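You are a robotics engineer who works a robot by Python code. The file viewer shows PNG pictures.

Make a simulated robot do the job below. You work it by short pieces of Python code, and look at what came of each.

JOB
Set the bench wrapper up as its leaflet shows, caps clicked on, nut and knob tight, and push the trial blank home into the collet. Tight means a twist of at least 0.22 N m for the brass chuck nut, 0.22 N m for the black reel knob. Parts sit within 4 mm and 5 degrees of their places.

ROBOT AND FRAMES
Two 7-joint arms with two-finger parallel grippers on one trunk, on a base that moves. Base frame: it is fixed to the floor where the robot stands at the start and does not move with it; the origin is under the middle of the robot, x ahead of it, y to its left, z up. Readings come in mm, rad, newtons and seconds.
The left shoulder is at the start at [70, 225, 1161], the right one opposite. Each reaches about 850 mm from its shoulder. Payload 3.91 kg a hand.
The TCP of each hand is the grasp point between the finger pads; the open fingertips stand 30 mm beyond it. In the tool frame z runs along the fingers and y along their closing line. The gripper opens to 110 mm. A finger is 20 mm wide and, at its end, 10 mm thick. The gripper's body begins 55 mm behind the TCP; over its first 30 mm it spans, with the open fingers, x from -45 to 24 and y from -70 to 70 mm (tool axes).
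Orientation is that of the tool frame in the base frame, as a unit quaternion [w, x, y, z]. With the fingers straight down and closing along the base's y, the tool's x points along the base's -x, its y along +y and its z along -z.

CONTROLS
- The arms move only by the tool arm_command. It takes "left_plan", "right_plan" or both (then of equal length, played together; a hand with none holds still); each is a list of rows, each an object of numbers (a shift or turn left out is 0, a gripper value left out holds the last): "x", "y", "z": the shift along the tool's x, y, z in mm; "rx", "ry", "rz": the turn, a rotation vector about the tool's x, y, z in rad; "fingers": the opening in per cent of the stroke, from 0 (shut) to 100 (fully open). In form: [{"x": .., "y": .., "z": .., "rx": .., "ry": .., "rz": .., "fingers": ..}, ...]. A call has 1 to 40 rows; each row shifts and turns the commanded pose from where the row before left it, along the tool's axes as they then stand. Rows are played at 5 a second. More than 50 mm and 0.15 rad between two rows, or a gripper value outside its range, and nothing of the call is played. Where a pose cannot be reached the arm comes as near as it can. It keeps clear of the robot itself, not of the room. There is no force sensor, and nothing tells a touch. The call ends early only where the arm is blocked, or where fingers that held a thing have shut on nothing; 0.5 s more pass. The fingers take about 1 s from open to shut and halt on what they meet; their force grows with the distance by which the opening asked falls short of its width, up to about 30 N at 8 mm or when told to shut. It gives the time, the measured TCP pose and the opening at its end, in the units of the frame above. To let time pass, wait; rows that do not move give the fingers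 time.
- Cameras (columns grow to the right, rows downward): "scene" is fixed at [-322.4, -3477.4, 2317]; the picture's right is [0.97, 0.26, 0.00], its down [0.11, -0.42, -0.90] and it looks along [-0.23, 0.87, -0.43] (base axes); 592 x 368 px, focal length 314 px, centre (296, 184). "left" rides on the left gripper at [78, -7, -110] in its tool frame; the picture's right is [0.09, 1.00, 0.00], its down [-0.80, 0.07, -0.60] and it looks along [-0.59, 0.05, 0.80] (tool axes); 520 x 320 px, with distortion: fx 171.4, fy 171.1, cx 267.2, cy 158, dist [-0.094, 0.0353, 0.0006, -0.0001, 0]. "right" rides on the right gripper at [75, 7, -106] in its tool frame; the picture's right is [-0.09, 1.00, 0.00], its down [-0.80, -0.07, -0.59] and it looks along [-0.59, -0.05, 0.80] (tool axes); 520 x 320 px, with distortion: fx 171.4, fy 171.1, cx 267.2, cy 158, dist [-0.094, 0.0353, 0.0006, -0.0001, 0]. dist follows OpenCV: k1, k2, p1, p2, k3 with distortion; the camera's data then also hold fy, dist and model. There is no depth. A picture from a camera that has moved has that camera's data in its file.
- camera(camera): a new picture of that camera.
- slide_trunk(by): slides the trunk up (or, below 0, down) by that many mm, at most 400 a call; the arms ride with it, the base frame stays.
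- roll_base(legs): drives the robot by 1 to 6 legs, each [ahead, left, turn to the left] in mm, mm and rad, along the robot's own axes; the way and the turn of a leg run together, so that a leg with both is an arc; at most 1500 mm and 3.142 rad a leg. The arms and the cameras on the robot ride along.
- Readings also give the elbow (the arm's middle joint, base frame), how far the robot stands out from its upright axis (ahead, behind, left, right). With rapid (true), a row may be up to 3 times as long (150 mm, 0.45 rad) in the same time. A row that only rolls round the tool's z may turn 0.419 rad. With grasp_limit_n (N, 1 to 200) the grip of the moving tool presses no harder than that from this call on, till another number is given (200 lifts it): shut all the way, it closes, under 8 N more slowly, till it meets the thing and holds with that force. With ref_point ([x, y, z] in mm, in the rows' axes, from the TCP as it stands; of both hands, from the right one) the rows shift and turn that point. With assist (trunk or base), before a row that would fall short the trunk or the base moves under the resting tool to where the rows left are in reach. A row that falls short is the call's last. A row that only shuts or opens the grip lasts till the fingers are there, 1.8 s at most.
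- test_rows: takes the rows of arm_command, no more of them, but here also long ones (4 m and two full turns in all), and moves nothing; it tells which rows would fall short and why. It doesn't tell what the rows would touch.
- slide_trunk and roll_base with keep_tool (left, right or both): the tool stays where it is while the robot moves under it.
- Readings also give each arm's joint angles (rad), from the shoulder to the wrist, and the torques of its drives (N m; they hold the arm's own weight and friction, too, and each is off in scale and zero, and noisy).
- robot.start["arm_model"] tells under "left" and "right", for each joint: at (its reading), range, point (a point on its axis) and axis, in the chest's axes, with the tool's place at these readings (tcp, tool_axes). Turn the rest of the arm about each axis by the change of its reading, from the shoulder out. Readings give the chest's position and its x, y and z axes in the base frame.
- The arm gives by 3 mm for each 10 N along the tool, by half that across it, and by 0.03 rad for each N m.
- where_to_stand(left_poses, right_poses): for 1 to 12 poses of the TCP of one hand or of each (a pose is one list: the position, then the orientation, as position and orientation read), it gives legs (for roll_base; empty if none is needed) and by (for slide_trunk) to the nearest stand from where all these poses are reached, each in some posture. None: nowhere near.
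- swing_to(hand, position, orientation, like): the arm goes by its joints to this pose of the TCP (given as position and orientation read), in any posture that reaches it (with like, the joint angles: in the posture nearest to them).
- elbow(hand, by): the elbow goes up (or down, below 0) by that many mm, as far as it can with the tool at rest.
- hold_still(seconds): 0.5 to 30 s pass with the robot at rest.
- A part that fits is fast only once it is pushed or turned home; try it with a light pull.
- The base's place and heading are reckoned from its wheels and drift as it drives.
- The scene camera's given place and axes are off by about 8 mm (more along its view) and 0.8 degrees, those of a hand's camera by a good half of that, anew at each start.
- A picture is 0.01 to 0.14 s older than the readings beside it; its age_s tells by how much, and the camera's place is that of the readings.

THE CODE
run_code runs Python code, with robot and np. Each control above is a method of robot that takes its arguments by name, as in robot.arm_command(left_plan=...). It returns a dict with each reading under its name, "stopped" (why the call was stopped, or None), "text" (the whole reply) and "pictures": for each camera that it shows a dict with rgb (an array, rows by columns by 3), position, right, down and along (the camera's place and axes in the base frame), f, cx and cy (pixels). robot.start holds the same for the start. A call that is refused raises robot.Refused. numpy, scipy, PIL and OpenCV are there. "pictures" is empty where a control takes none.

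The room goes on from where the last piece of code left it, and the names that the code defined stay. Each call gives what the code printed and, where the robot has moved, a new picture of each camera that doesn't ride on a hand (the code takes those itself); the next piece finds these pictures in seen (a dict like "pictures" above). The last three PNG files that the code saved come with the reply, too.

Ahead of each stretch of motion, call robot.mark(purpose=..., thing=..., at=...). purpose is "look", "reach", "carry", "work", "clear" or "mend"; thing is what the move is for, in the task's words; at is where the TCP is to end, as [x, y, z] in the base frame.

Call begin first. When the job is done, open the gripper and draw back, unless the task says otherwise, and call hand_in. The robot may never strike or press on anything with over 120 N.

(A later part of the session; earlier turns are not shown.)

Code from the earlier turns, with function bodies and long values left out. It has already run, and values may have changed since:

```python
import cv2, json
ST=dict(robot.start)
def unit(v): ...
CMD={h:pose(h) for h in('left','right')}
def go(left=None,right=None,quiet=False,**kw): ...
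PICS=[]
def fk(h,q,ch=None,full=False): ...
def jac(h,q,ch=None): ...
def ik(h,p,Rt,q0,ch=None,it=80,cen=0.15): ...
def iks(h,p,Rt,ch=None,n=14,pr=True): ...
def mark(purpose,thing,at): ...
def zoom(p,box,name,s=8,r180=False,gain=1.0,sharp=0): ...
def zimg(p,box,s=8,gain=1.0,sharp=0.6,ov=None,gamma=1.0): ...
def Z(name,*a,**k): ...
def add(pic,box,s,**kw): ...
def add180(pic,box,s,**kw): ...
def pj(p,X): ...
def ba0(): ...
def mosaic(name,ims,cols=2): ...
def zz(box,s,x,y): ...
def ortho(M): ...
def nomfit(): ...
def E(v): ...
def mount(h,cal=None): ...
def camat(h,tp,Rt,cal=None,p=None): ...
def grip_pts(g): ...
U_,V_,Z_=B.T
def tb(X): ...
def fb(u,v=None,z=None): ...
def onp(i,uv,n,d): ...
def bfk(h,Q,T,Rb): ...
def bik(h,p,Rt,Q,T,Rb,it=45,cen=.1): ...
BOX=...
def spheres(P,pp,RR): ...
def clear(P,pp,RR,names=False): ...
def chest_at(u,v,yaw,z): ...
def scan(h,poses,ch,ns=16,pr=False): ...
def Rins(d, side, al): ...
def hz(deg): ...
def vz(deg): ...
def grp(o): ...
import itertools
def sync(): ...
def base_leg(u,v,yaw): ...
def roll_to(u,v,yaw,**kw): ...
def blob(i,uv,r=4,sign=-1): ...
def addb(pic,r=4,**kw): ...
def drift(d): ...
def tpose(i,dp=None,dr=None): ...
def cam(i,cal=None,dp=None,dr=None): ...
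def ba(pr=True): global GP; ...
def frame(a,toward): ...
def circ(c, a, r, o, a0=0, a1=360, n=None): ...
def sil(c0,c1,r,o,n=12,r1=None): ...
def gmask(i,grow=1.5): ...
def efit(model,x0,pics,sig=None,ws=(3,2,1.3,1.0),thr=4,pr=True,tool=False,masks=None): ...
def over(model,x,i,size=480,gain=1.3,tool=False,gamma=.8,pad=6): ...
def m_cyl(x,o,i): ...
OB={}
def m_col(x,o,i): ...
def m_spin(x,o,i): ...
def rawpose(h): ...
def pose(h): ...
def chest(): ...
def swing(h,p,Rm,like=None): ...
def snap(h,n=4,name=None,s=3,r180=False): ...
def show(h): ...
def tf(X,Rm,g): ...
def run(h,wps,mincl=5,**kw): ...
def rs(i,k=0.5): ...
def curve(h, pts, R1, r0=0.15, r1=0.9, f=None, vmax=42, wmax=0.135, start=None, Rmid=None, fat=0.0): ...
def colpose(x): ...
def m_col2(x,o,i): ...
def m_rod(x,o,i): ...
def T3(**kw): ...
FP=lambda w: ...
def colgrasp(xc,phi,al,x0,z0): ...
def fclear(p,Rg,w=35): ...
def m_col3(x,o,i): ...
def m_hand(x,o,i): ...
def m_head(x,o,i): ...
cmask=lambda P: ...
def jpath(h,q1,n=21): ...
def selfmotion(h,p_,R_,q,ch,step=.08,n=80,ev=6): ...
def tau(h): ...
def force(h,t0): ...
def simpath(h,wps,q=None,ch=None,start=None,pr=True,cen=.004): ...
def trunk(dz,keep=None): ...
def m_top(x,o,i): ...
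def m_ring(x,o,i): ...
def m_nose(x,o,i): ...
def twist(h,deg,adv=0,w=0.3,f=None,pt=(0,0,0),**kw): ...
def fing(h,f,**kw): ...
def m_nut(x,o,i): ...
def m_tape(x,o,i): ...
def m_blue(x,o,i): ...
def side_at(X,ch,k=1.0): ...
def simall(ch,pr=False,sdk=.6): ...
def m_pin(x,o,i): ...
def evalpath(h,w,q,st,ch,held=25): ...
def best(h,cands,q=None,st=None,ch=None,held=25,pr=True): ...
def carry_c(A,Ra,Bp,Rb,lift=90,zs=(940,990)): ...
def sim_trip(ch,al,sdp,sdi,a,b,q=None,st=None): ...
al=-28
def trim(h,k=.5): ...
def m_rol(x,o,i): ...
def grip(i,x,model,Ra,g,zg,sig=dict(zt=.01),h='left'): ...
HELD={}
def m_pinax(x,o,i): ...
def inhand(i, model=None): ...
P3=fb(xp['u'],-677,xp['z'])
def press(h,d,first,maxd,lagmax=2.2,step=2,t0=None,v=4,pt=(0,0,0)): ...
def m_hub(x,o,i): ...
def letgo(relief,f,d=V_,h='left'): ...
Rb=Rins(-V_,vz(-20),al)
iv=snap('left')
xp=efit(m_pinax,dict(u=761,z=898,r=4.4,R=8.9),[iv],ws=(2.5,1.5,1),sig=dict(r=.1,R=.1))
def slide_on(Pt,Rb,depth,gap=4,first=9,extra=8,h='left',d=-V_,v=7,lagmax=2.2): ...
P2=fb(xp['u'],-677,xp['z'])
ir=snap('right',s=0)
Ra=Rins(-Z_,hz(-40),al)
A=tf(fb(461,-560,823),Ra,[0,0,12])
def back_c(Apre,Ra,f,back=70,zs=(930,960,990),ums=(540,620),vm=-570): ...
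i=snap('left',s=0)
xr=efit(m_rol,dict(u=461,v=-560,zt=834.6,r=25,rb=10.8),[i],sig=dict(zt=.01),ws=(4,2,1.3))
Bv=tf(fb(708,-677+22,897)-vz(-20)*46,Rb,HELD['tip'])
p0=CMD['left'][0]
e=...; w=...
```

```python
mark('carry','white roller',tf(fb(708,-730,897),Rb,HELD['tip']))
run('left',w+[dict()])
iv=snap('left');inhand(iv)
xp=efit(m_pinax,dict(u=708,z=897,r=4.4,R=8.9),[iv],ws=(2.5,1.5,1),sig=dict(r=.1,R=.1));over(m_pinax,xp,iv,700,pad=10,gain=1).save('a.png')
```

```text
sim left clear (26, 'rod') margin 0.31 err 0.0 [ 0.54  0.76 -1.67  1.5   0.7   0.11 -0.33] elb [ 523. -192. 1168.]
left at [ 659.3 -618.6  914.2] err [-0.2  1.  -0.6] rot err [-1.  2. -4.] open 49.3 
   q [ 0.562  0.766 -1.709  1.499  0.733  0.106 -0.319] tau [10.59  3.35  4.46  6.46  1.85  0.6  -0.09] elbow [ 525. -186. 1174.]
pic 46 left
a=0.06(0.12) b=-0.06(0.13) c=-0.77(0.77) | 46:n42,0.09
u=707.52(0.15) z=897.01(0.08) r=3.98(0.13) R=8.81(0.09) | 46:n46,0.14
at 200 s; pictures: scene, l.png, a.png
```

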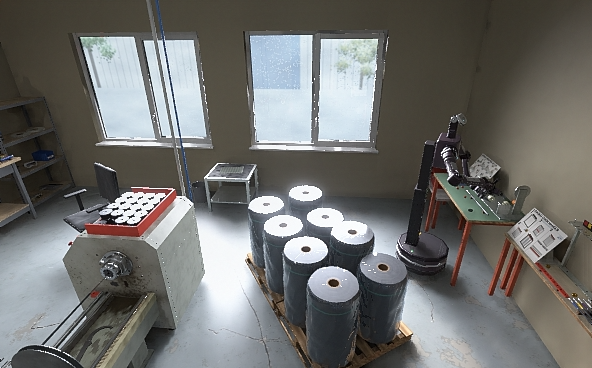

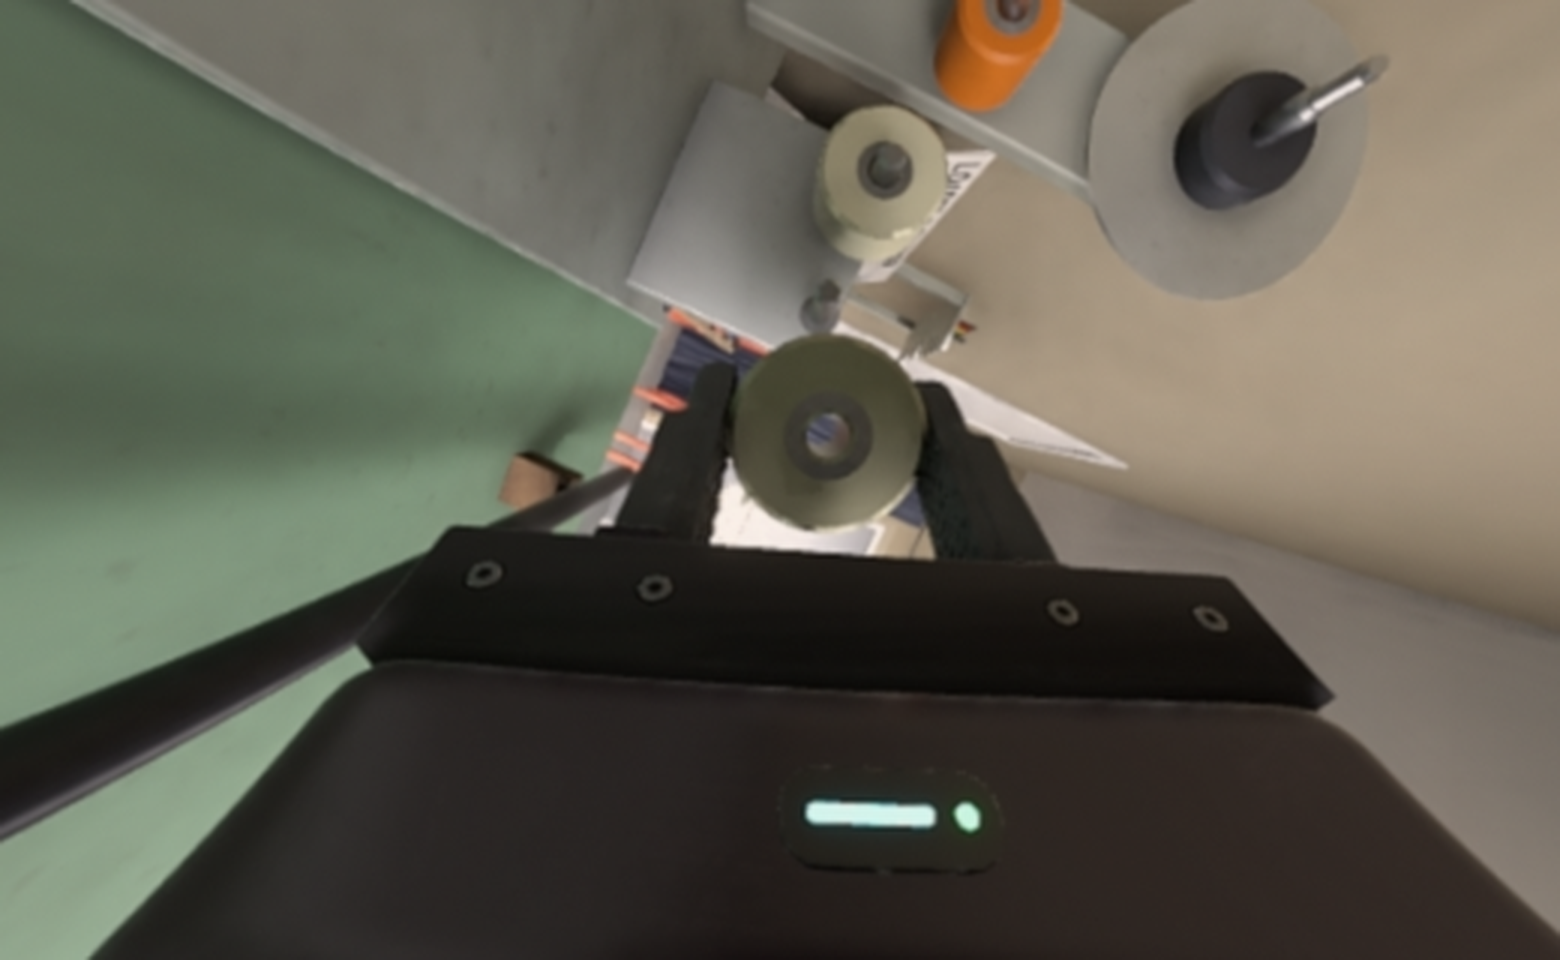

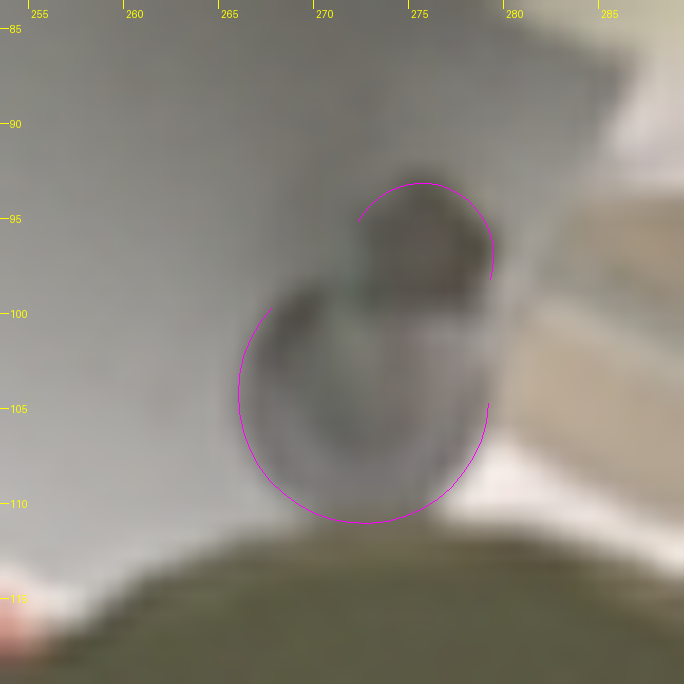

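```python
rs(iv,.4)
P1=fb(xp['u'],-677,xp['z'])
slide_on(P1,Rb,54)
i=snap('left',s=0);ir=snap('right',s=0);mosaic('a.png',[zimg(i,(220,70,330,190),6,1.2),zimg(ir,(190,40,300,140),7)])
for k,pics in(('cap1',[31,37,7]),('cap2',[31,37,21]),('cap3',[31,37,18,21])):
    OB[k]=efit(m_cyl,dict(OB[k],zt=816,zb=799,r=10),pics)
mosaic('b.png',[over(m_cyl,OB[k],j,400,gain=1) for k in('cap1','cap2','cap3') for j in(31,37)],3)
```

```text
sim left clear (27, 'rod') margin 0.76 err 0.0 [ 0.6   0.66 -1.67  1.3   0.67  0.16 -0.23] elb [ 534. -224. 1160.]
left at [ 702.3 -638.3  899.6] err [ 0.1 -0.7  0.5] rot err [-1.  2. -4.] open 49.3 
   q [ 0.593  0.668 -1.655  1.311  0.663  0.164 -0.243] tau [12.63  2.76  4.71  5.78  1.91  0.5  -0.1 ] elbow [ 529. -213. 1160.]
pic 47 left
tip off [-0.028  3.187  0.458]
   push (u,v,z) [ 0.3 -1.3 -0.7] twist [ 0.01  0.01 -0.05]
lag -1.1429512416254142
s 45.0 lag 1.3 pt [ 708.7 -729.8  897. ] open 49.3   push (u,v,z) [ 0.8 -8.5 -3.5] twist [-0.19 -0.08  0.05]
s 47.0 lag 3.3 pt [ 708.7 -729.8  897. ] open 49.3   push (u,v,z) [  2.8 -11.5  -4.8] twist [-0.28 -0.03 -0.12]
pic 48 left
pic 49 right
u=531.83(0.06) v=-420.20(0.08) zt=813.98(0.12) zb=799.01(0.11) r=10.48(0.06) | 31:n29,0.20 37:n51,0.20 7:n54,0.20
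u=525.08(0.06) v=-225.42(0.08) zt=815.97(0.13) zb=799.71(0.18) r=10.34(0.06) | 31:n54,0.17 37:n26,0.46 21:n51,0.23
u=588.73(0.06) v=-191.57(0.06) zt=813.63(0.16) zb=799.06(0.15) r=10.60(0.05) | 31:n54,0.13 37:n51,0.39 18:n54,0.26 21:n39,0.58
at 205 s; pictures: scene, a.png, b.png
```

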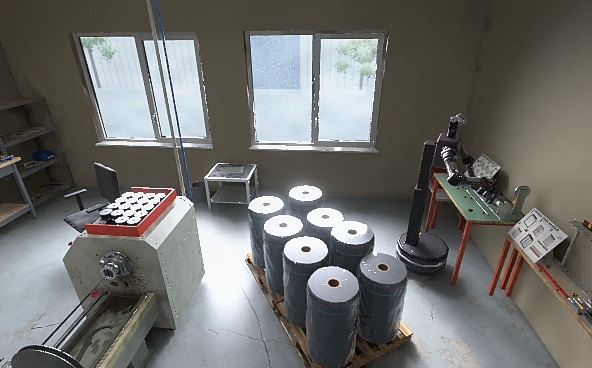

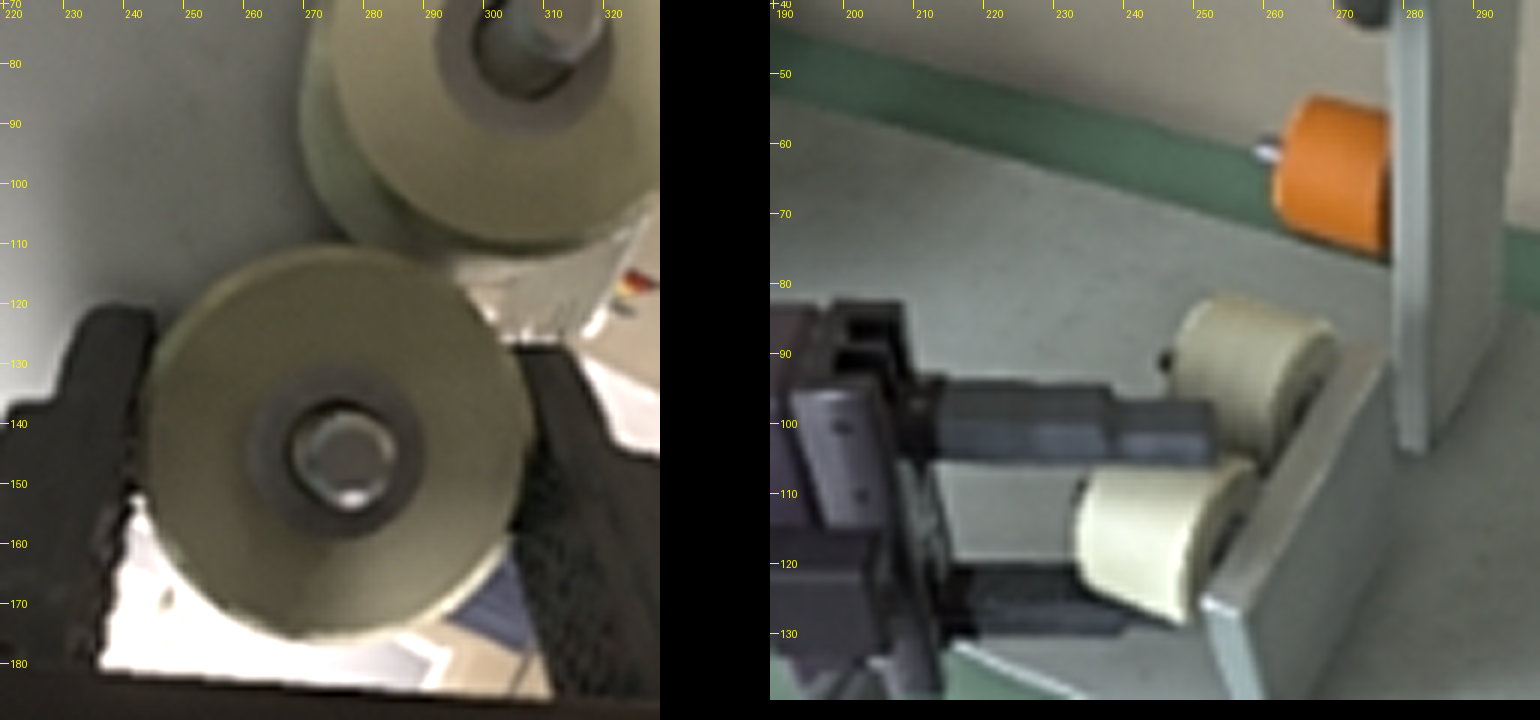

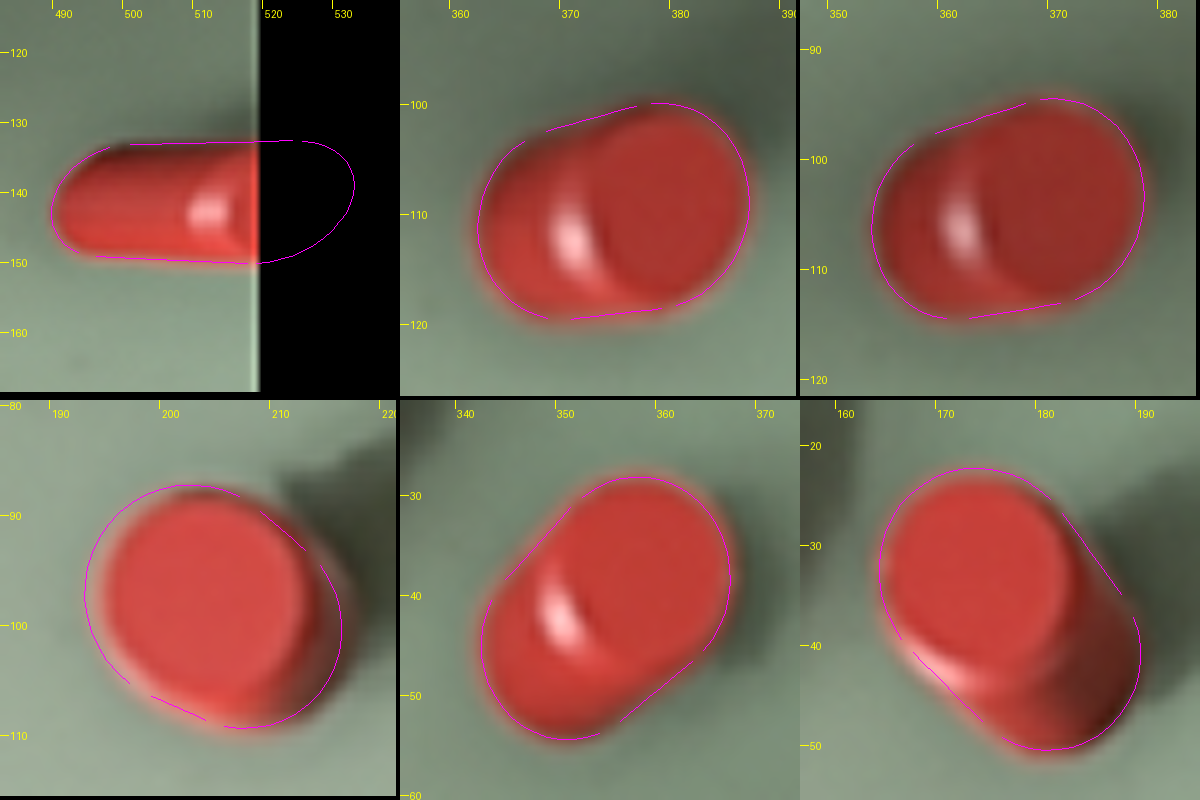

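```python
BOX['rol2']=((682,-731,872),(786,-693,923))
q=np.array(ST['left_joint angles'])
for a_ in(-10,-15,-20):
    for sd in(-20,-45,-70):
        R_=Rins(-V_,vz(sd),a_);o=[]
        for Pt in(P1,P2,P3):
            Q,e,mg,P,pp,RR=bik('left',tf(Pt+V_*14,R_,[-2.5,0,34]),R_,q[None],*chest(),cen=.02);c,nm=clear(P,pp,RR,True);o.append('e%.0f mg%.2f cl%.0f %s'%(e[0],mg[0],c[0],nm[0]))
        print(a_,sd,o)
alc=-14;gcap=np.array([-1.3,0,30.])
Ra=Rins(-Z_,hz(-25),alc);A=tf(fb(531.8,-420.2,802.3),Ra,gcap)
mark('clear','white roller',CMD['left'][0]-CMD['left'][1][:,2]*50)
letgo(3.5,64)
w,e=best('left',back_c(A+Z_*35,Ra,38,back=95))
```

```text
-10 -20 ['e0 mg0.86 cl26 plate', 'e0 mg0.77 cl-2 spin', 'e0 mg0.31 cl-4 spin']
-10 -45 ['e0 mg1.00 cl22 plate', 'e0 mg0.86 cl-11 spin', 'e0 mg0.43 cl2 spin']
-10 -70 ['e0 mg1.07 cl9 plate', 'e0 mg0.86 cl-8 spin', 'e0 mg0.39 cl18 spin']
-15 -20 ['e0 mg0.85 cl30 plate', 'e0 mg0.89 cl11 spin', 'e0 mg0.55 cl-10 spin']
-15 -45 ['e0 mg0.99 cl32 plate', 'e0 mg1.00 cl2 spin', 'e0 mg0.67 cl9 spin']
-15 -70 ['e0 mg1.07 cl22 plate', 'e0 mg0.99 cl9 spin', 'e0 mg0.62 cl32 spin']
-20 -20 ['e0 mg0.84 cl35 plate', 'e0 mg0.89 cl26 spin', 'e0 mg0.73 cl-7 spin']
-20 -45 ['e0 mg0.99 cl42 plate', 'e0 mg1.02 cl18 spin', 'e0 mg0.83 cl21 spin']
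-20 -70 ['e0 mg1.07 cl36 plate', 'e0 mg1.08 cl27 spin', 'e0 mg0.77 cl49 spin']
best (620, 990, 0.2, 0.95) mg 0.31 err 0 cl 34 n 18 dq 0.20 [ 1.01  1.08 -2.03  2.12 -0.53 -0.84 -0.96]
at 207 s; pictures: scene
```

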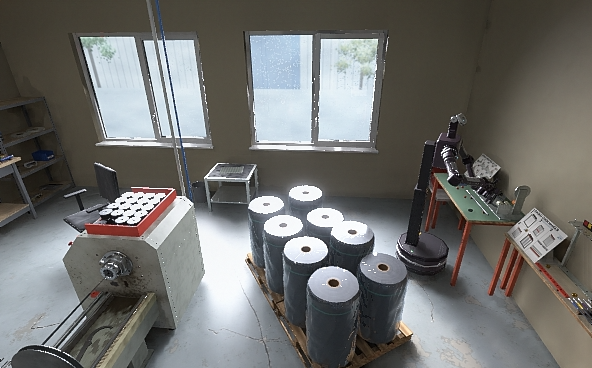

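```python
mark('reach','red cap',A);run('left',w+[dict()])
i=snap('left')
def m_cap(x,o,i):
    t=fb(x['u'],x['v'],x['zt']-1.3);b=fb(x['u'],x['v'],x['zt']-16.5)
    return [circ(t,Z_,x['r'],o,75,285),circ(b,Z_,x['r'],o,-45,45)]
xr=efit(m_cap,dict(u=531.8,v=-420.2,zt=815.3,r=10.8),[i],sig=dict(zt=.01),ws=(3,2,1.3));over(m_cap,xr,i,600,gain=1).save('a.png')
```

```text
sim left clear (34, 'rod') margin 0.32 err 0.0 [ 0.98  1.09 -1.99  2.12 -0.53 -0.84 -0.97] elb [ 555. -135. 1274.]
left at [ 527.3 -418.3  865.7] err [ 0.9 -0.6 -1. ] rot err [-5. -1. -5.] open 38.1 
   q [ 1.007  1.094 -2.04   2.126 -0.496 -0.843 -0.99 ] tau [ 7.76  2.82  3.53  6.02  0.43 -0.27 -0.01] elbow [ 552. -126. 1278.]
pic 50 left
u=532.30(0.08) v=-421.31(0.09) zt=815.30(0.01) r=10.62(0.06) | 50:n32,0.10
at 211 s; pictures: scene, l.png, a.png
```

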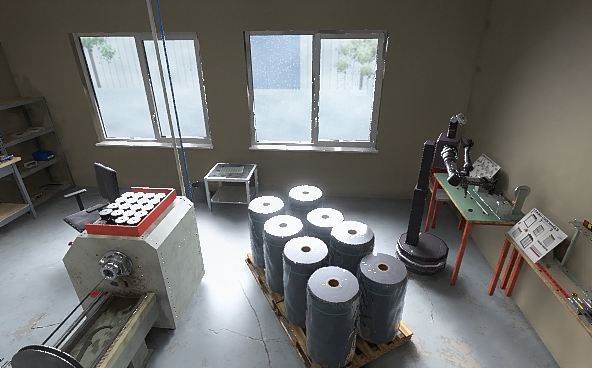

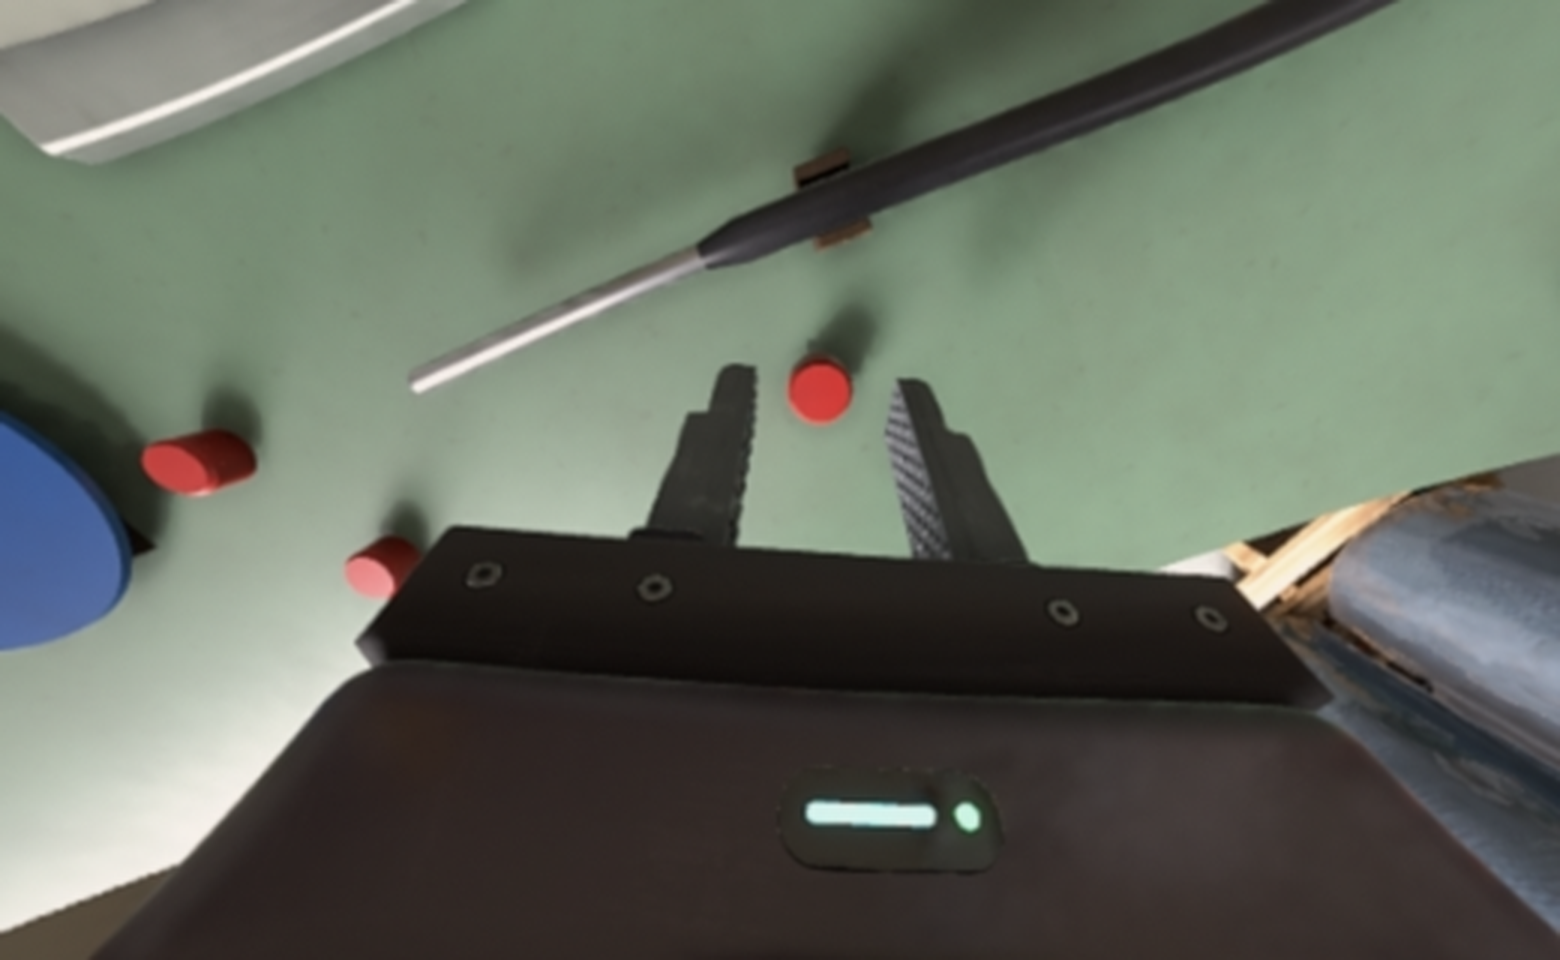

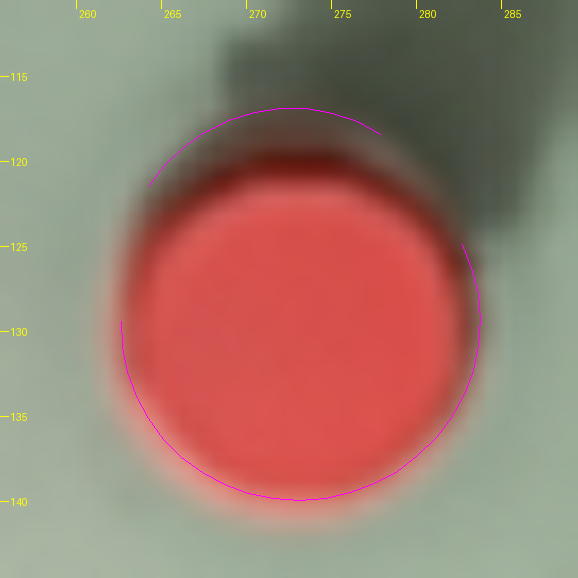

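```python
def grip2(i,x,model,Ra,g,zg,sig=dict(zt=.01),h='left',ztol=.9,xtol=2.0):
    rs(i,.6);A=tf(fb(x['u'],x['v'],zg),Ra,g)
    run(h,[dict(p=A+Z_*5,R=Ra,v=16),dict(p=A,v=2.6)])
    k=snap(h,s=0);tp,tR=tpose(k);x=efit(model,x,[k],sig=sig,ws=(2.5,1.3,1));e=fb(x['u'],x['v'],zg)-(tp+tR@g);print('off',tb(e))
    if e[2]<-ztol or np.hypot(*e[:2])>xtol:
        CMD[h]=(CMD[h][0]-.8*e,CMD[h][1]);go(**{h:[dict(p=A)]},quiet=True)
    go(**{h:[dict(f=0),dict()]})
    ig=snap(h,s=0);tp,tR=tpose(ig);x2=efit(model,x,[ig],sig=sig,ws=(2.5,1.3,1))
    HELD.update(ax=tR.T@-Z_,top=tR.T@(fb(x2['u'],x2['v'],x2['zt'])-tp),pic=ig,x=x2);print('axis',HELD['ax'],'top',HELD['top'],'lowest corner z',(tp+tR@[-10,0,30])[2])
    over(model,x2,ig,600,gain=1.1,pad=12).save('g.png');return ig
ig=grip2(i,xr,m_cap,Ra,gcap,802.0);HELD['tip']=HELD['top']+HELD['ax']*17
Rb=Rins(-V_,vz(-20),alc);Bv=tf(P1+V_*14-vz(-20)*20,Rb,HELD['tip'])
w,e=best('left',carry_c(CMD['left'][0],Ra,Bv,Rb,lift=100))
```

```text
sim left clear (59, 'rod') margin 0.44 err 0.0 [ 0.95  1.01 -2.06  2.01 -0.41 -0.82 -1.02] elb [ 562. -151. 1258.]
left at [ 527.  -417.5  831.7] err [0.2 1.3 0.3] rot err [-3. -2. -5.] open 38.1 
   q [ 0.951  1.026 -2.072  2.016 -0.375 -0.822 -1.054] tau [ 8.14  3.17  3.12  6.11  0.47 -0.09 -0.09] elbow [ 557. -144. 1260.]
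pic 51 left
u=531.96(0.07) v=-420.11(0.07) zt=815.30(0.01) r=10.65(0.05) | 51:n37,0.11
off [-0.583  0.2   -0.324]
left at [ 526.5 -417.9  831.6] err [-0.4  0.9  0.2] rot err [-2. -2.  2.] open 20.7 
   q [ 0.949  1.023 -2.066  2.016 -0.384 -0.826 -1.042] tau [ 8.24  3.25  3.2   6.03  0.51 -0.03 -0.06] elbow [ 558. -141. 1262.]
pic 52 left
u=531.76(0.11) v=-420.93(0.15) zt=815.30(0.01) r=10.65(0.08) | 52:n21,0.16
axis [-0.243  0.002  0.97 ] top [ 1.755  0.086 17.692] lowest corner z 800.5080160221014
best (660, -610, 940, 0.15) mg 0.32 err 0 cl 38 n 19 dq 0.15 [ 0.59  0.69 -1.63  1.24  0.59  0.47 -0.22]
at 214 s; pictures: scene, g.png
```

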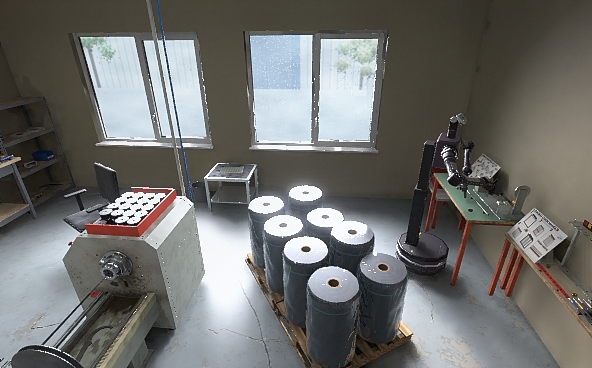

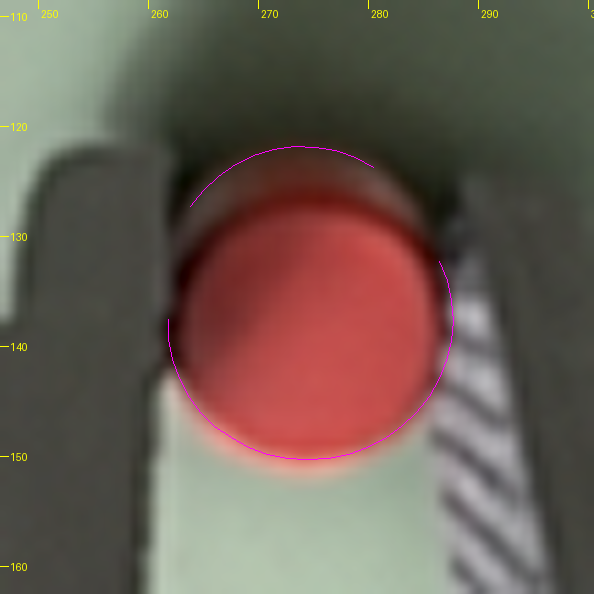

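```python
def shift(i,j,box):
    a,b=[PICS[k]['rgb'][box[1]:box[3],box[0]:box[2]].astype(float) for k in(i,j)];o=[]
    for im in(a,b):
        r=(im[...,0]-im[...,1])/(im.sum(2)+30);m=np.clip((r-.35*r.max())/(.15*r.max()),0,1);Y,X=np.indices(m.shape);o.append([(m*X).sum()/m.sum(),(m*Y).sum()/m.sum(),np.sqrt(m.sum()/np.pi)])
    d=np.subtract(o[1],o[0]);print('red shift',d);return d
mark('carry','red cap',tf(P1-V_*14,Rb,HELD['tip']))
run('left',[dict(p=CMD['left'][0]+Z_*12,v=6)]);k=snap('left',s=0);d=shift(ig,k,(255,115,295,158))
assert abs(d).max()<1.2 and ST['left_opening']>19
w,e=best('left',carry_c(CMD['left'][0],Ra,Bv,Rb,lift=90));assert e['cl']>8 and e['err']<5
run('left',w+[dict()])
iv=snap('left');ir=snap('right',s=0)
def m_rolv(x,o,i): return [circ(fb(x['u'],x['v'],x['z']),V_,10.8,o,-100,100),circ(fb(x['u'],x['v']-1.2,x['z']),V_,x['R'],o,-70,70)]
c=cam(iv)
mosaic('a.png',[zimg(iv,(235,70,315,160),9,1.4,ov=[(pj(c,circ(P1-V_*1.5,V_,4.2,c['position'])),'magenta')]),zimg(ir,(190,60,280,150),9)])
```

```text
sim left clear (64, 'rod') margin 0.47 err 0.0 [ 0.96  1.04 -2.04  2.05 -0.45 -0.83 -1.01] elb [ 560. -145. 1263.]
left at [ 526.5 -419.9  843.2] err [-0.3 -1.1 -0.2] rot err [-4.  1.  2.] open 20.7 
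   q [ 0.963  1.049 -2.053  2.053 -0.419 -0.833 -1.028] tau [ 8.81  3.57  3.41  6.33  0.32 -0.1  -0.09] elbow [ 556. -134. 1267.]
pic 53 left
red shift [-0.044  0.471 -0.234]
best (660, -610, 940, 0.15) mg 0.31 err 0 cl 38 n 19 dq 0.17 [ 0.58  0.69 -1.62  1.24  0.59  0.48 -0.22]
sim left clear (37, 'rod') margin 0.31 err 0.0 [ 0.57  0.69 -1.59  1.25  0.56  0.48 -0.24] elb [ 530. -213. 1161.]
left at [ 684.3 -628.9  906.8] err [1.2 0.3 1. ] rot err [-1.  2.  0.] open 20.7 
   q [ 0.586  0.702 -1.623  1.257  0.595  0.48  -0.22 ] tau [12.14  3.65  4.85  5.29  1.57  0.42 -0.1 ] elbow [ 530. -205. 1164.]
pic 54 left
pic 55 right
at 219 s; pictures: scene, l.png, a.png
```

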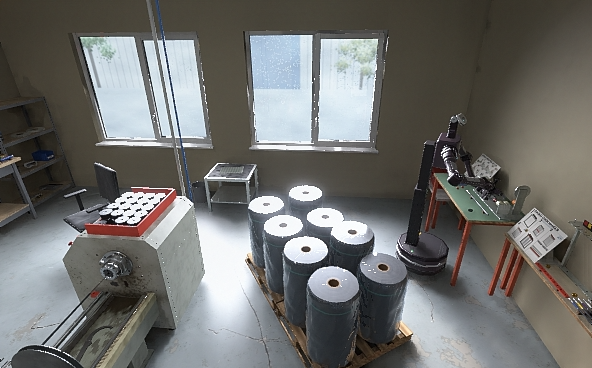

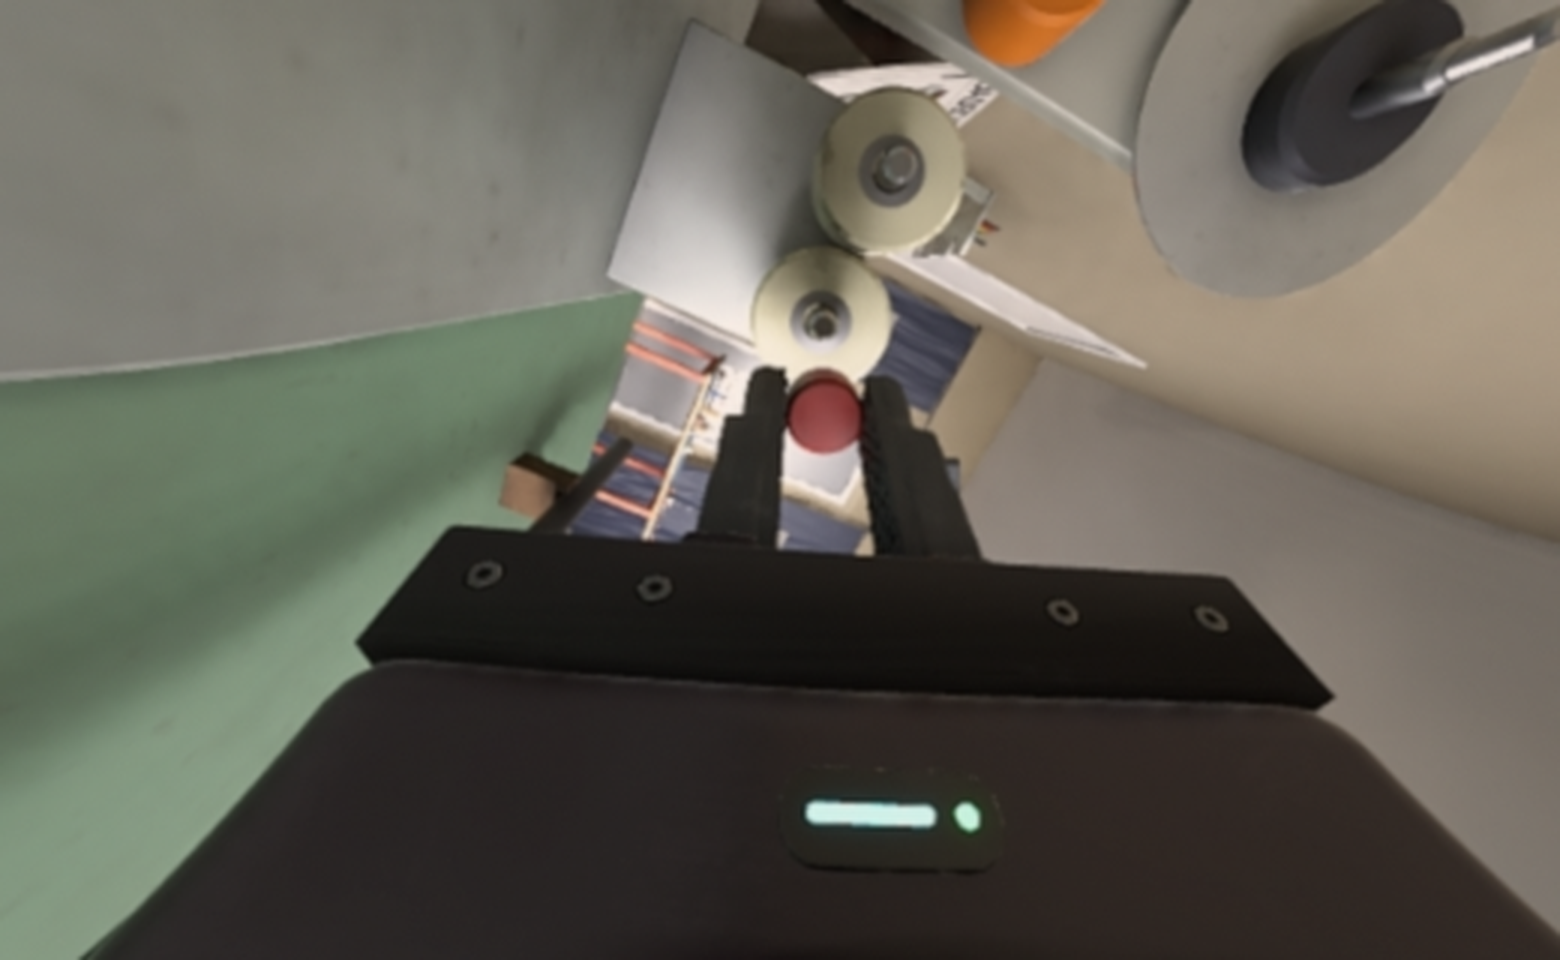

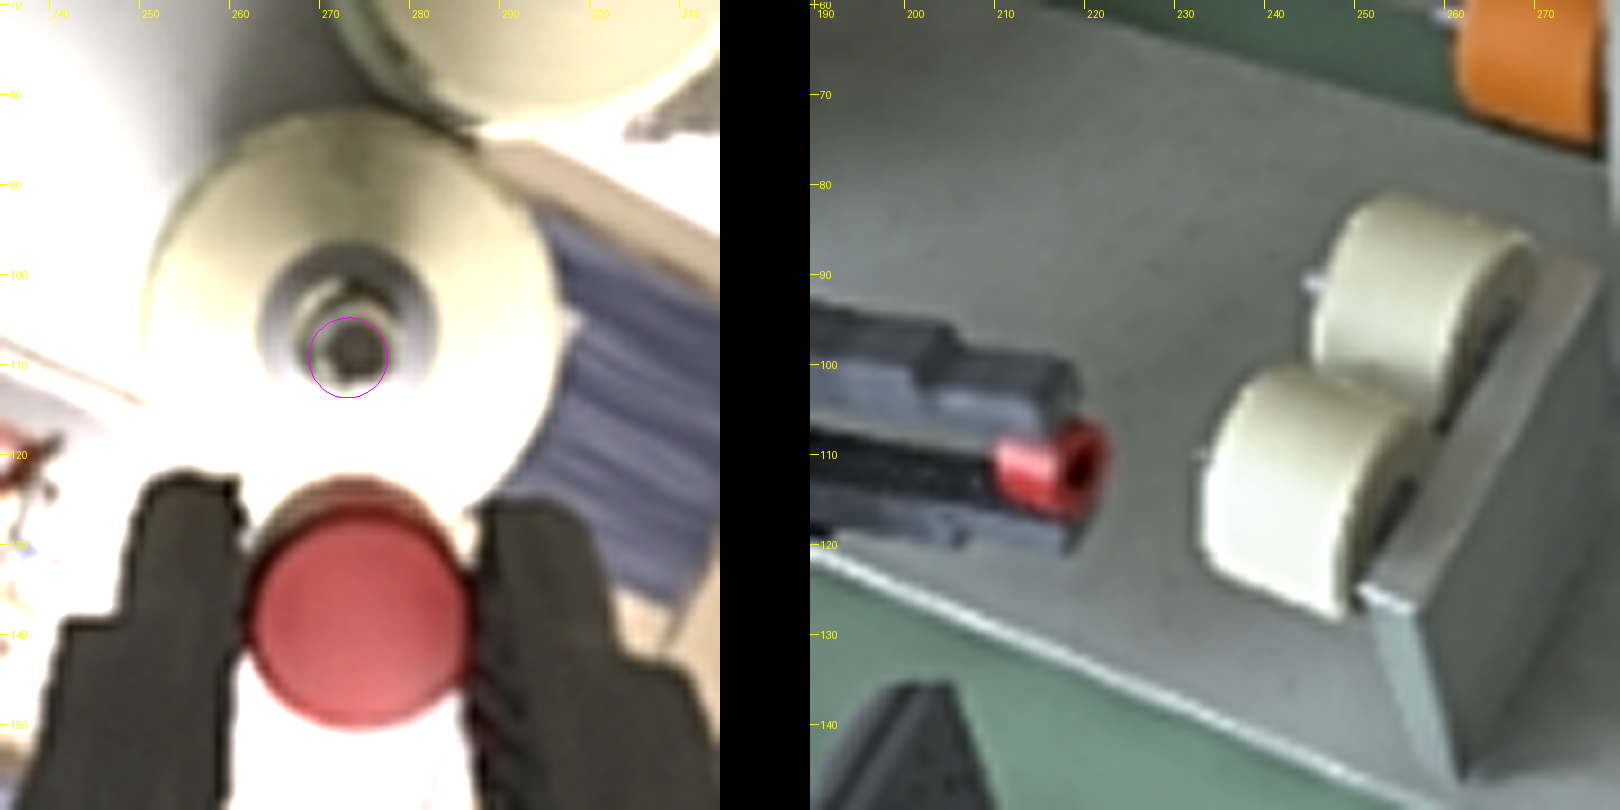

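```python
Pt=onp(iv,(274,108.2),V_,-677);print(tb(Pt));Pt=(Pt+P1)/2
rs(iv,.4)
lag,t0=slide_on(Pt,Rb,8,first=5,extra=16,v=2,lagmax=6.5)
i=snap('left',s=0);ir=snap('right',s=0);shift(iv,i,(255,115,295,158));mosaic('a.png',[zimg(i,(235,85,315,175),9,1.2),zimg(ir,(190,60,280,150),9)])
```

```text
[ 708.903 -677.     897.04 ]
sim left clear (29, 'plate') margin 0.88 err 0.0 [ 0.6   0.63 -1.6   1.13  0.57  0.52 -0.19] elb [ 534. -233. 1156.]
left at [ 702.9 -638.2  899.1] err [0.3 1.  0.1] rot err [ 2.  2. -0.] open 20.7 
   q [ 0.595  0.637 -1.597  1.148  0.574  0.518 -0.195] tau [13.03  3.35  4.65  5.03  1.58  0.42 -0.09] elbow [ 530. -222. 1158.]
pic 56 left
tip off [0.041 5.342 0.164]
   push (u,v,z) [ 0.1 -0.9 -0.3] twist [-0.05 -0.02  0.03]
lag 1.281149947897006
s 3.0 lag -0.2 pt [ 708.  -685.2  896.7] open 20.7   push (u,v,z) [ 0.  -2.6 -1.6] twist [-0.24 -0.05 -0.01]
s 5.0 lag -1.4 pt [ 709.7 -688.4  897.7] open 20.7   push (u,v,z) [-0.2 -1.7 -1. ] twist [-0.06 -0.01  0.01]
s 7.0 lag 1.2 pt [ 708.4 -687.8  897.3] open 20.7   push (u,v,z) [-0.3 -1.4 -2.3] twist [-0.31 -0.02  0.01]
s 9.0 lag 0.9 pt [ 708.3 -690.1  897.6] open 20.7   push (u,v,z) [-1.3 -3.7 -3.4] twist [-0.17 -0.06  0.13]
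s 11.0 lag 0.8 pt [ 709.6 -692.2  896.9] open 20.7   push (u,v,z) [ 0.7 -4.2 -4.2] twist [-0.13 -0.03 -0.07]
s 13.0 lag 2.7 pt [ 709.6 -692.3  896.8] open 20.7   push (u,v,z) [ 2.3 -8.4 -5.6] twist [-0.19 -0.02 -0.15]
s 15.0 lag 4.6 pt [ 709.6 -692.4  896.8] open 20.7   push (u,v,z) [ 1.1 -9.4 -5.8] twist [-0.25 -0.07 -0.01]
s 17.0 lag 6.5 pt [ 709.6 -692.5  896.8] open 20.7   push (u,v,z) [  2.4 -12.5  -6.8] twist [-0.23 -0.01 -0.16]
s 19.0 lag 6.5 pt [ 709.1 -694.5  897.7] open 20.7   push (u,v,z) [  2.7 -14.1  -6.3] twist [-0.28 -0.    0.02]
pic 57 left
pic 58 right
red shift [ 0.331 -0.454  0.326]
at 225 s; pictures: scene, a.png
```

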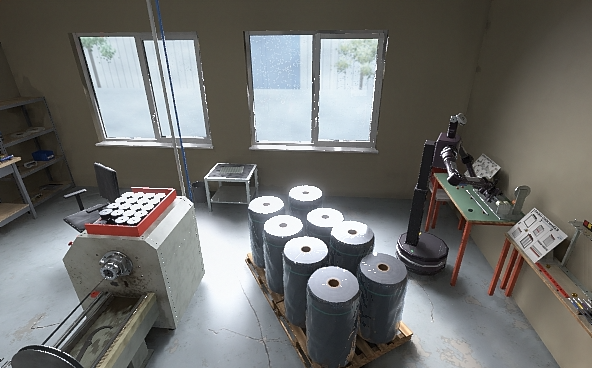

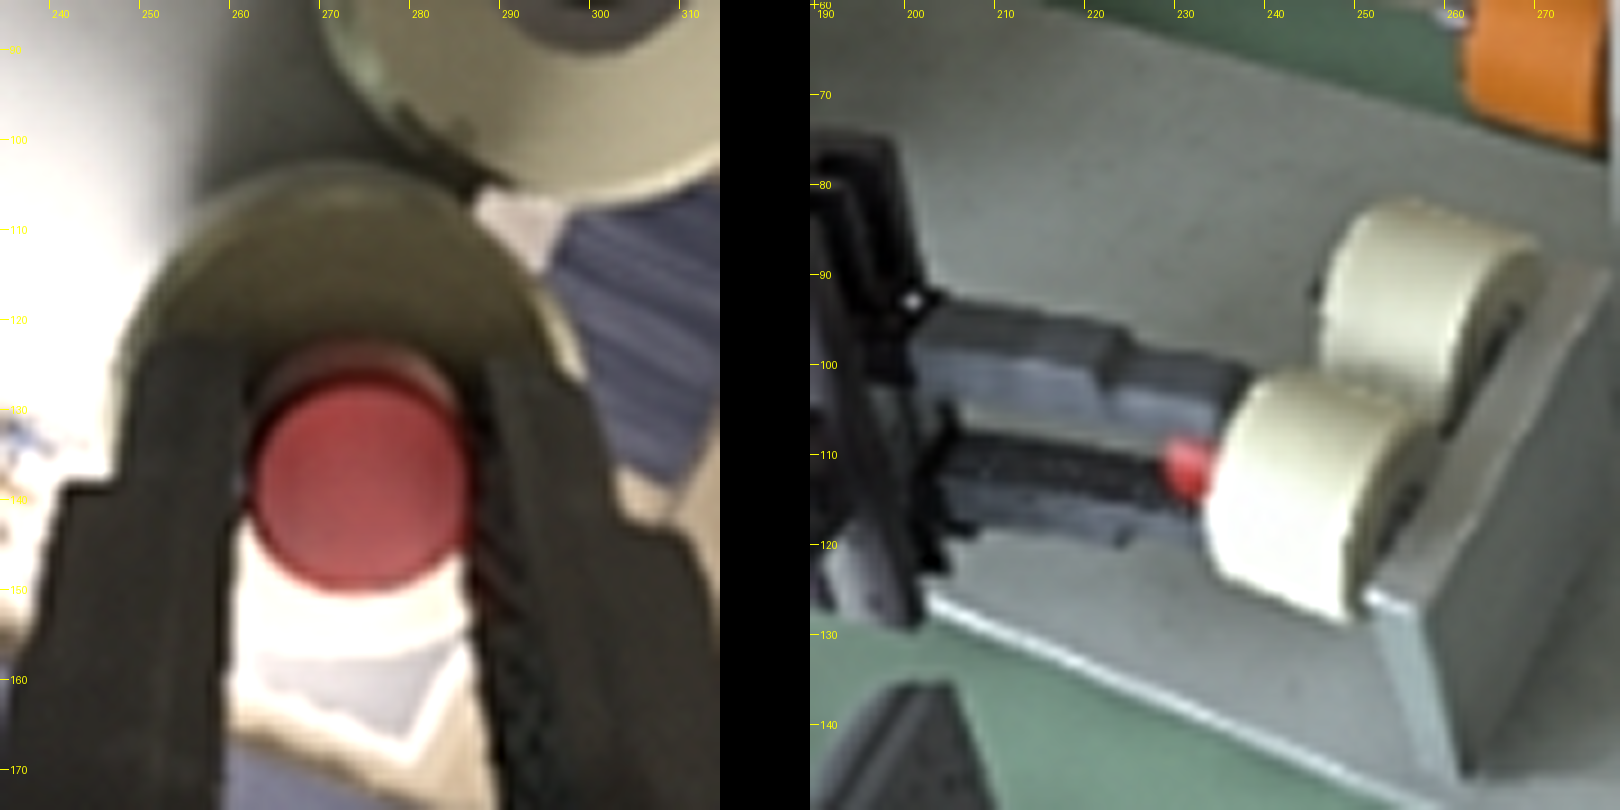

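```python
press('left',V_,6.5,10,5,3.5,t0=t0,v=3.3,pt=HELD['tip'])
i2=snap('left',s=0);ir2=snap('right',s=0);shift(i,i2,(255,115,295,158));mosaic('a.png',[zimg(i2,(235,85,315,175),9,1.2),zimg(ir2,(190,60,280,150),9)])
```

```text
s 6.5 lag -0.0 pt [ 709.  -694.5  897.7] open 20.7   push (u,v,z) [ 0.9 -4.3 -4.1] twist [-0.14  0.01 -0.1 ]
s 10.0 lag 3.5 pt [ 709.  -694.5  897.7] open 20.7   push (u,v,z) [-2.   2.2 -1.6] twist [-0.11 -0.02  0.09]
pic 59 left
pic 60 right
red shift [-0.036 -0.054 -0.009]
at 227 s; pictures: scene, a.png
```

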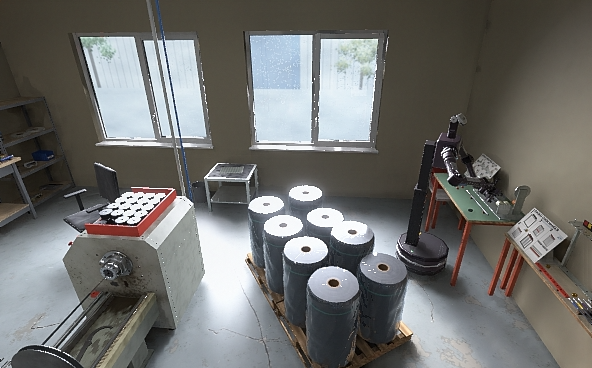

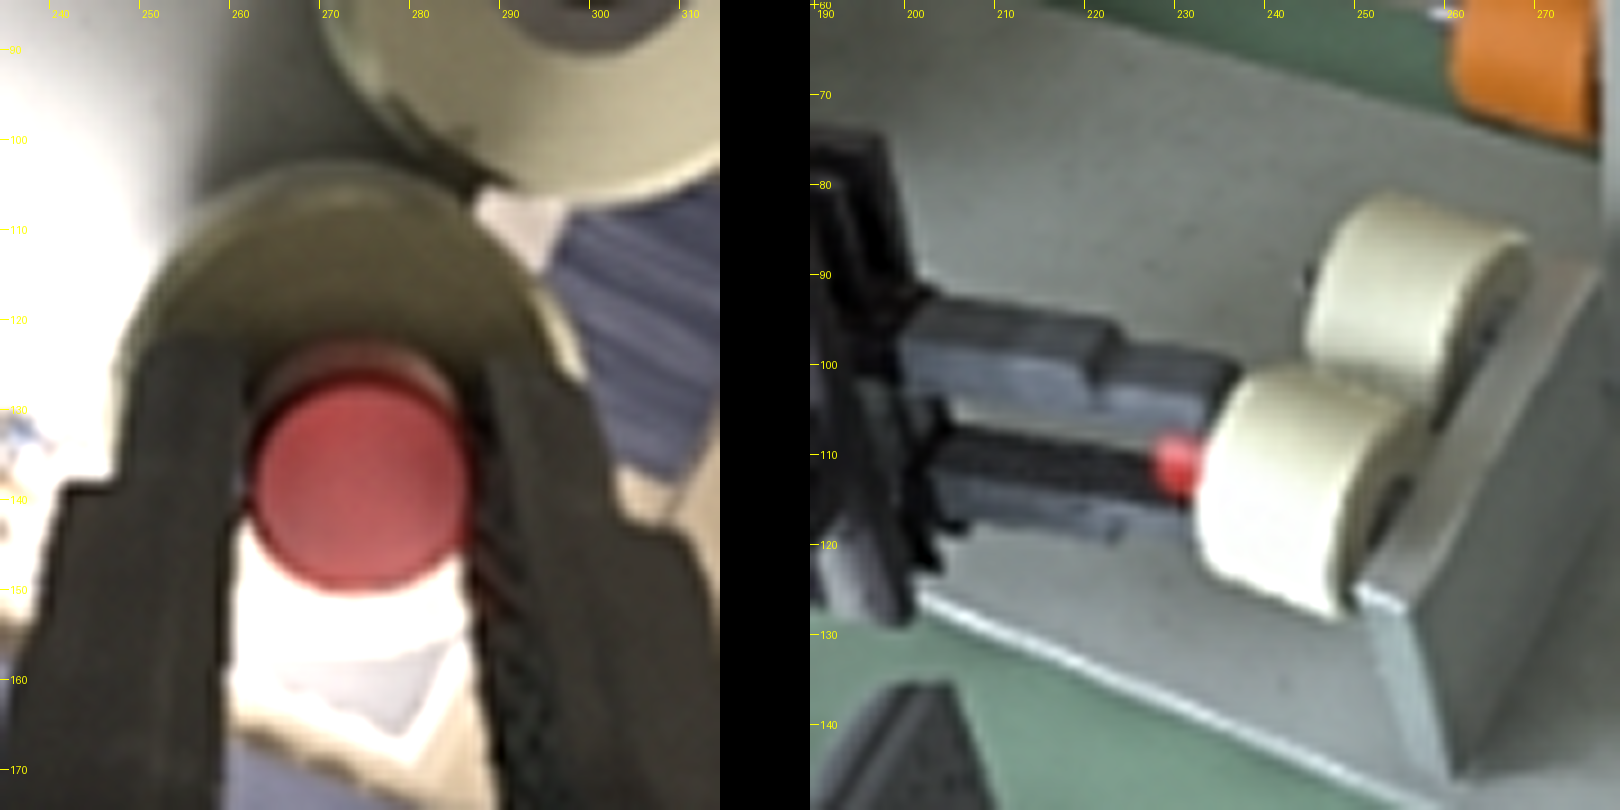

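```python
press('left',V_,2.2,2.2,5,t0=t0,pt=HELD['tip'])
i3=snap('left',s=0)
def flow(i,j,box):
    a,b=[PICS[k]['rgb'][box[1]:box[3],box[0]:box[2]].astype(np.float32).mean(2) for k in(i,j)]
    cc,M=cv2.findTransformECC(a,b,np.eye(2,3,dtype=np.float32),cv2.MOTION_AFFINE,(3,100,1e-7),None,3);c=np.array([a.shape[1]/2,a.shape[0]/2,1]);print('flow',M@c-c[:2],'scale %.4f'%np.sqrt(np.linalg.det(M[:,:2])));return np.sqrt(np.linalg.det(M[:,:2]))
flow(i,i3,(255,35,335,112))
```

```text
s 2.2 lag 5.7 pt [ 709.  -694.5  897.7] open 20.7   push (u,v,z) [-2.1  4.6 -1.6] twist [-0.31 -0.03 -0.03]
pic 61 left
flow [ 0.063 -0.106] scale 0.9997
at 227 s; pictures: scene
```

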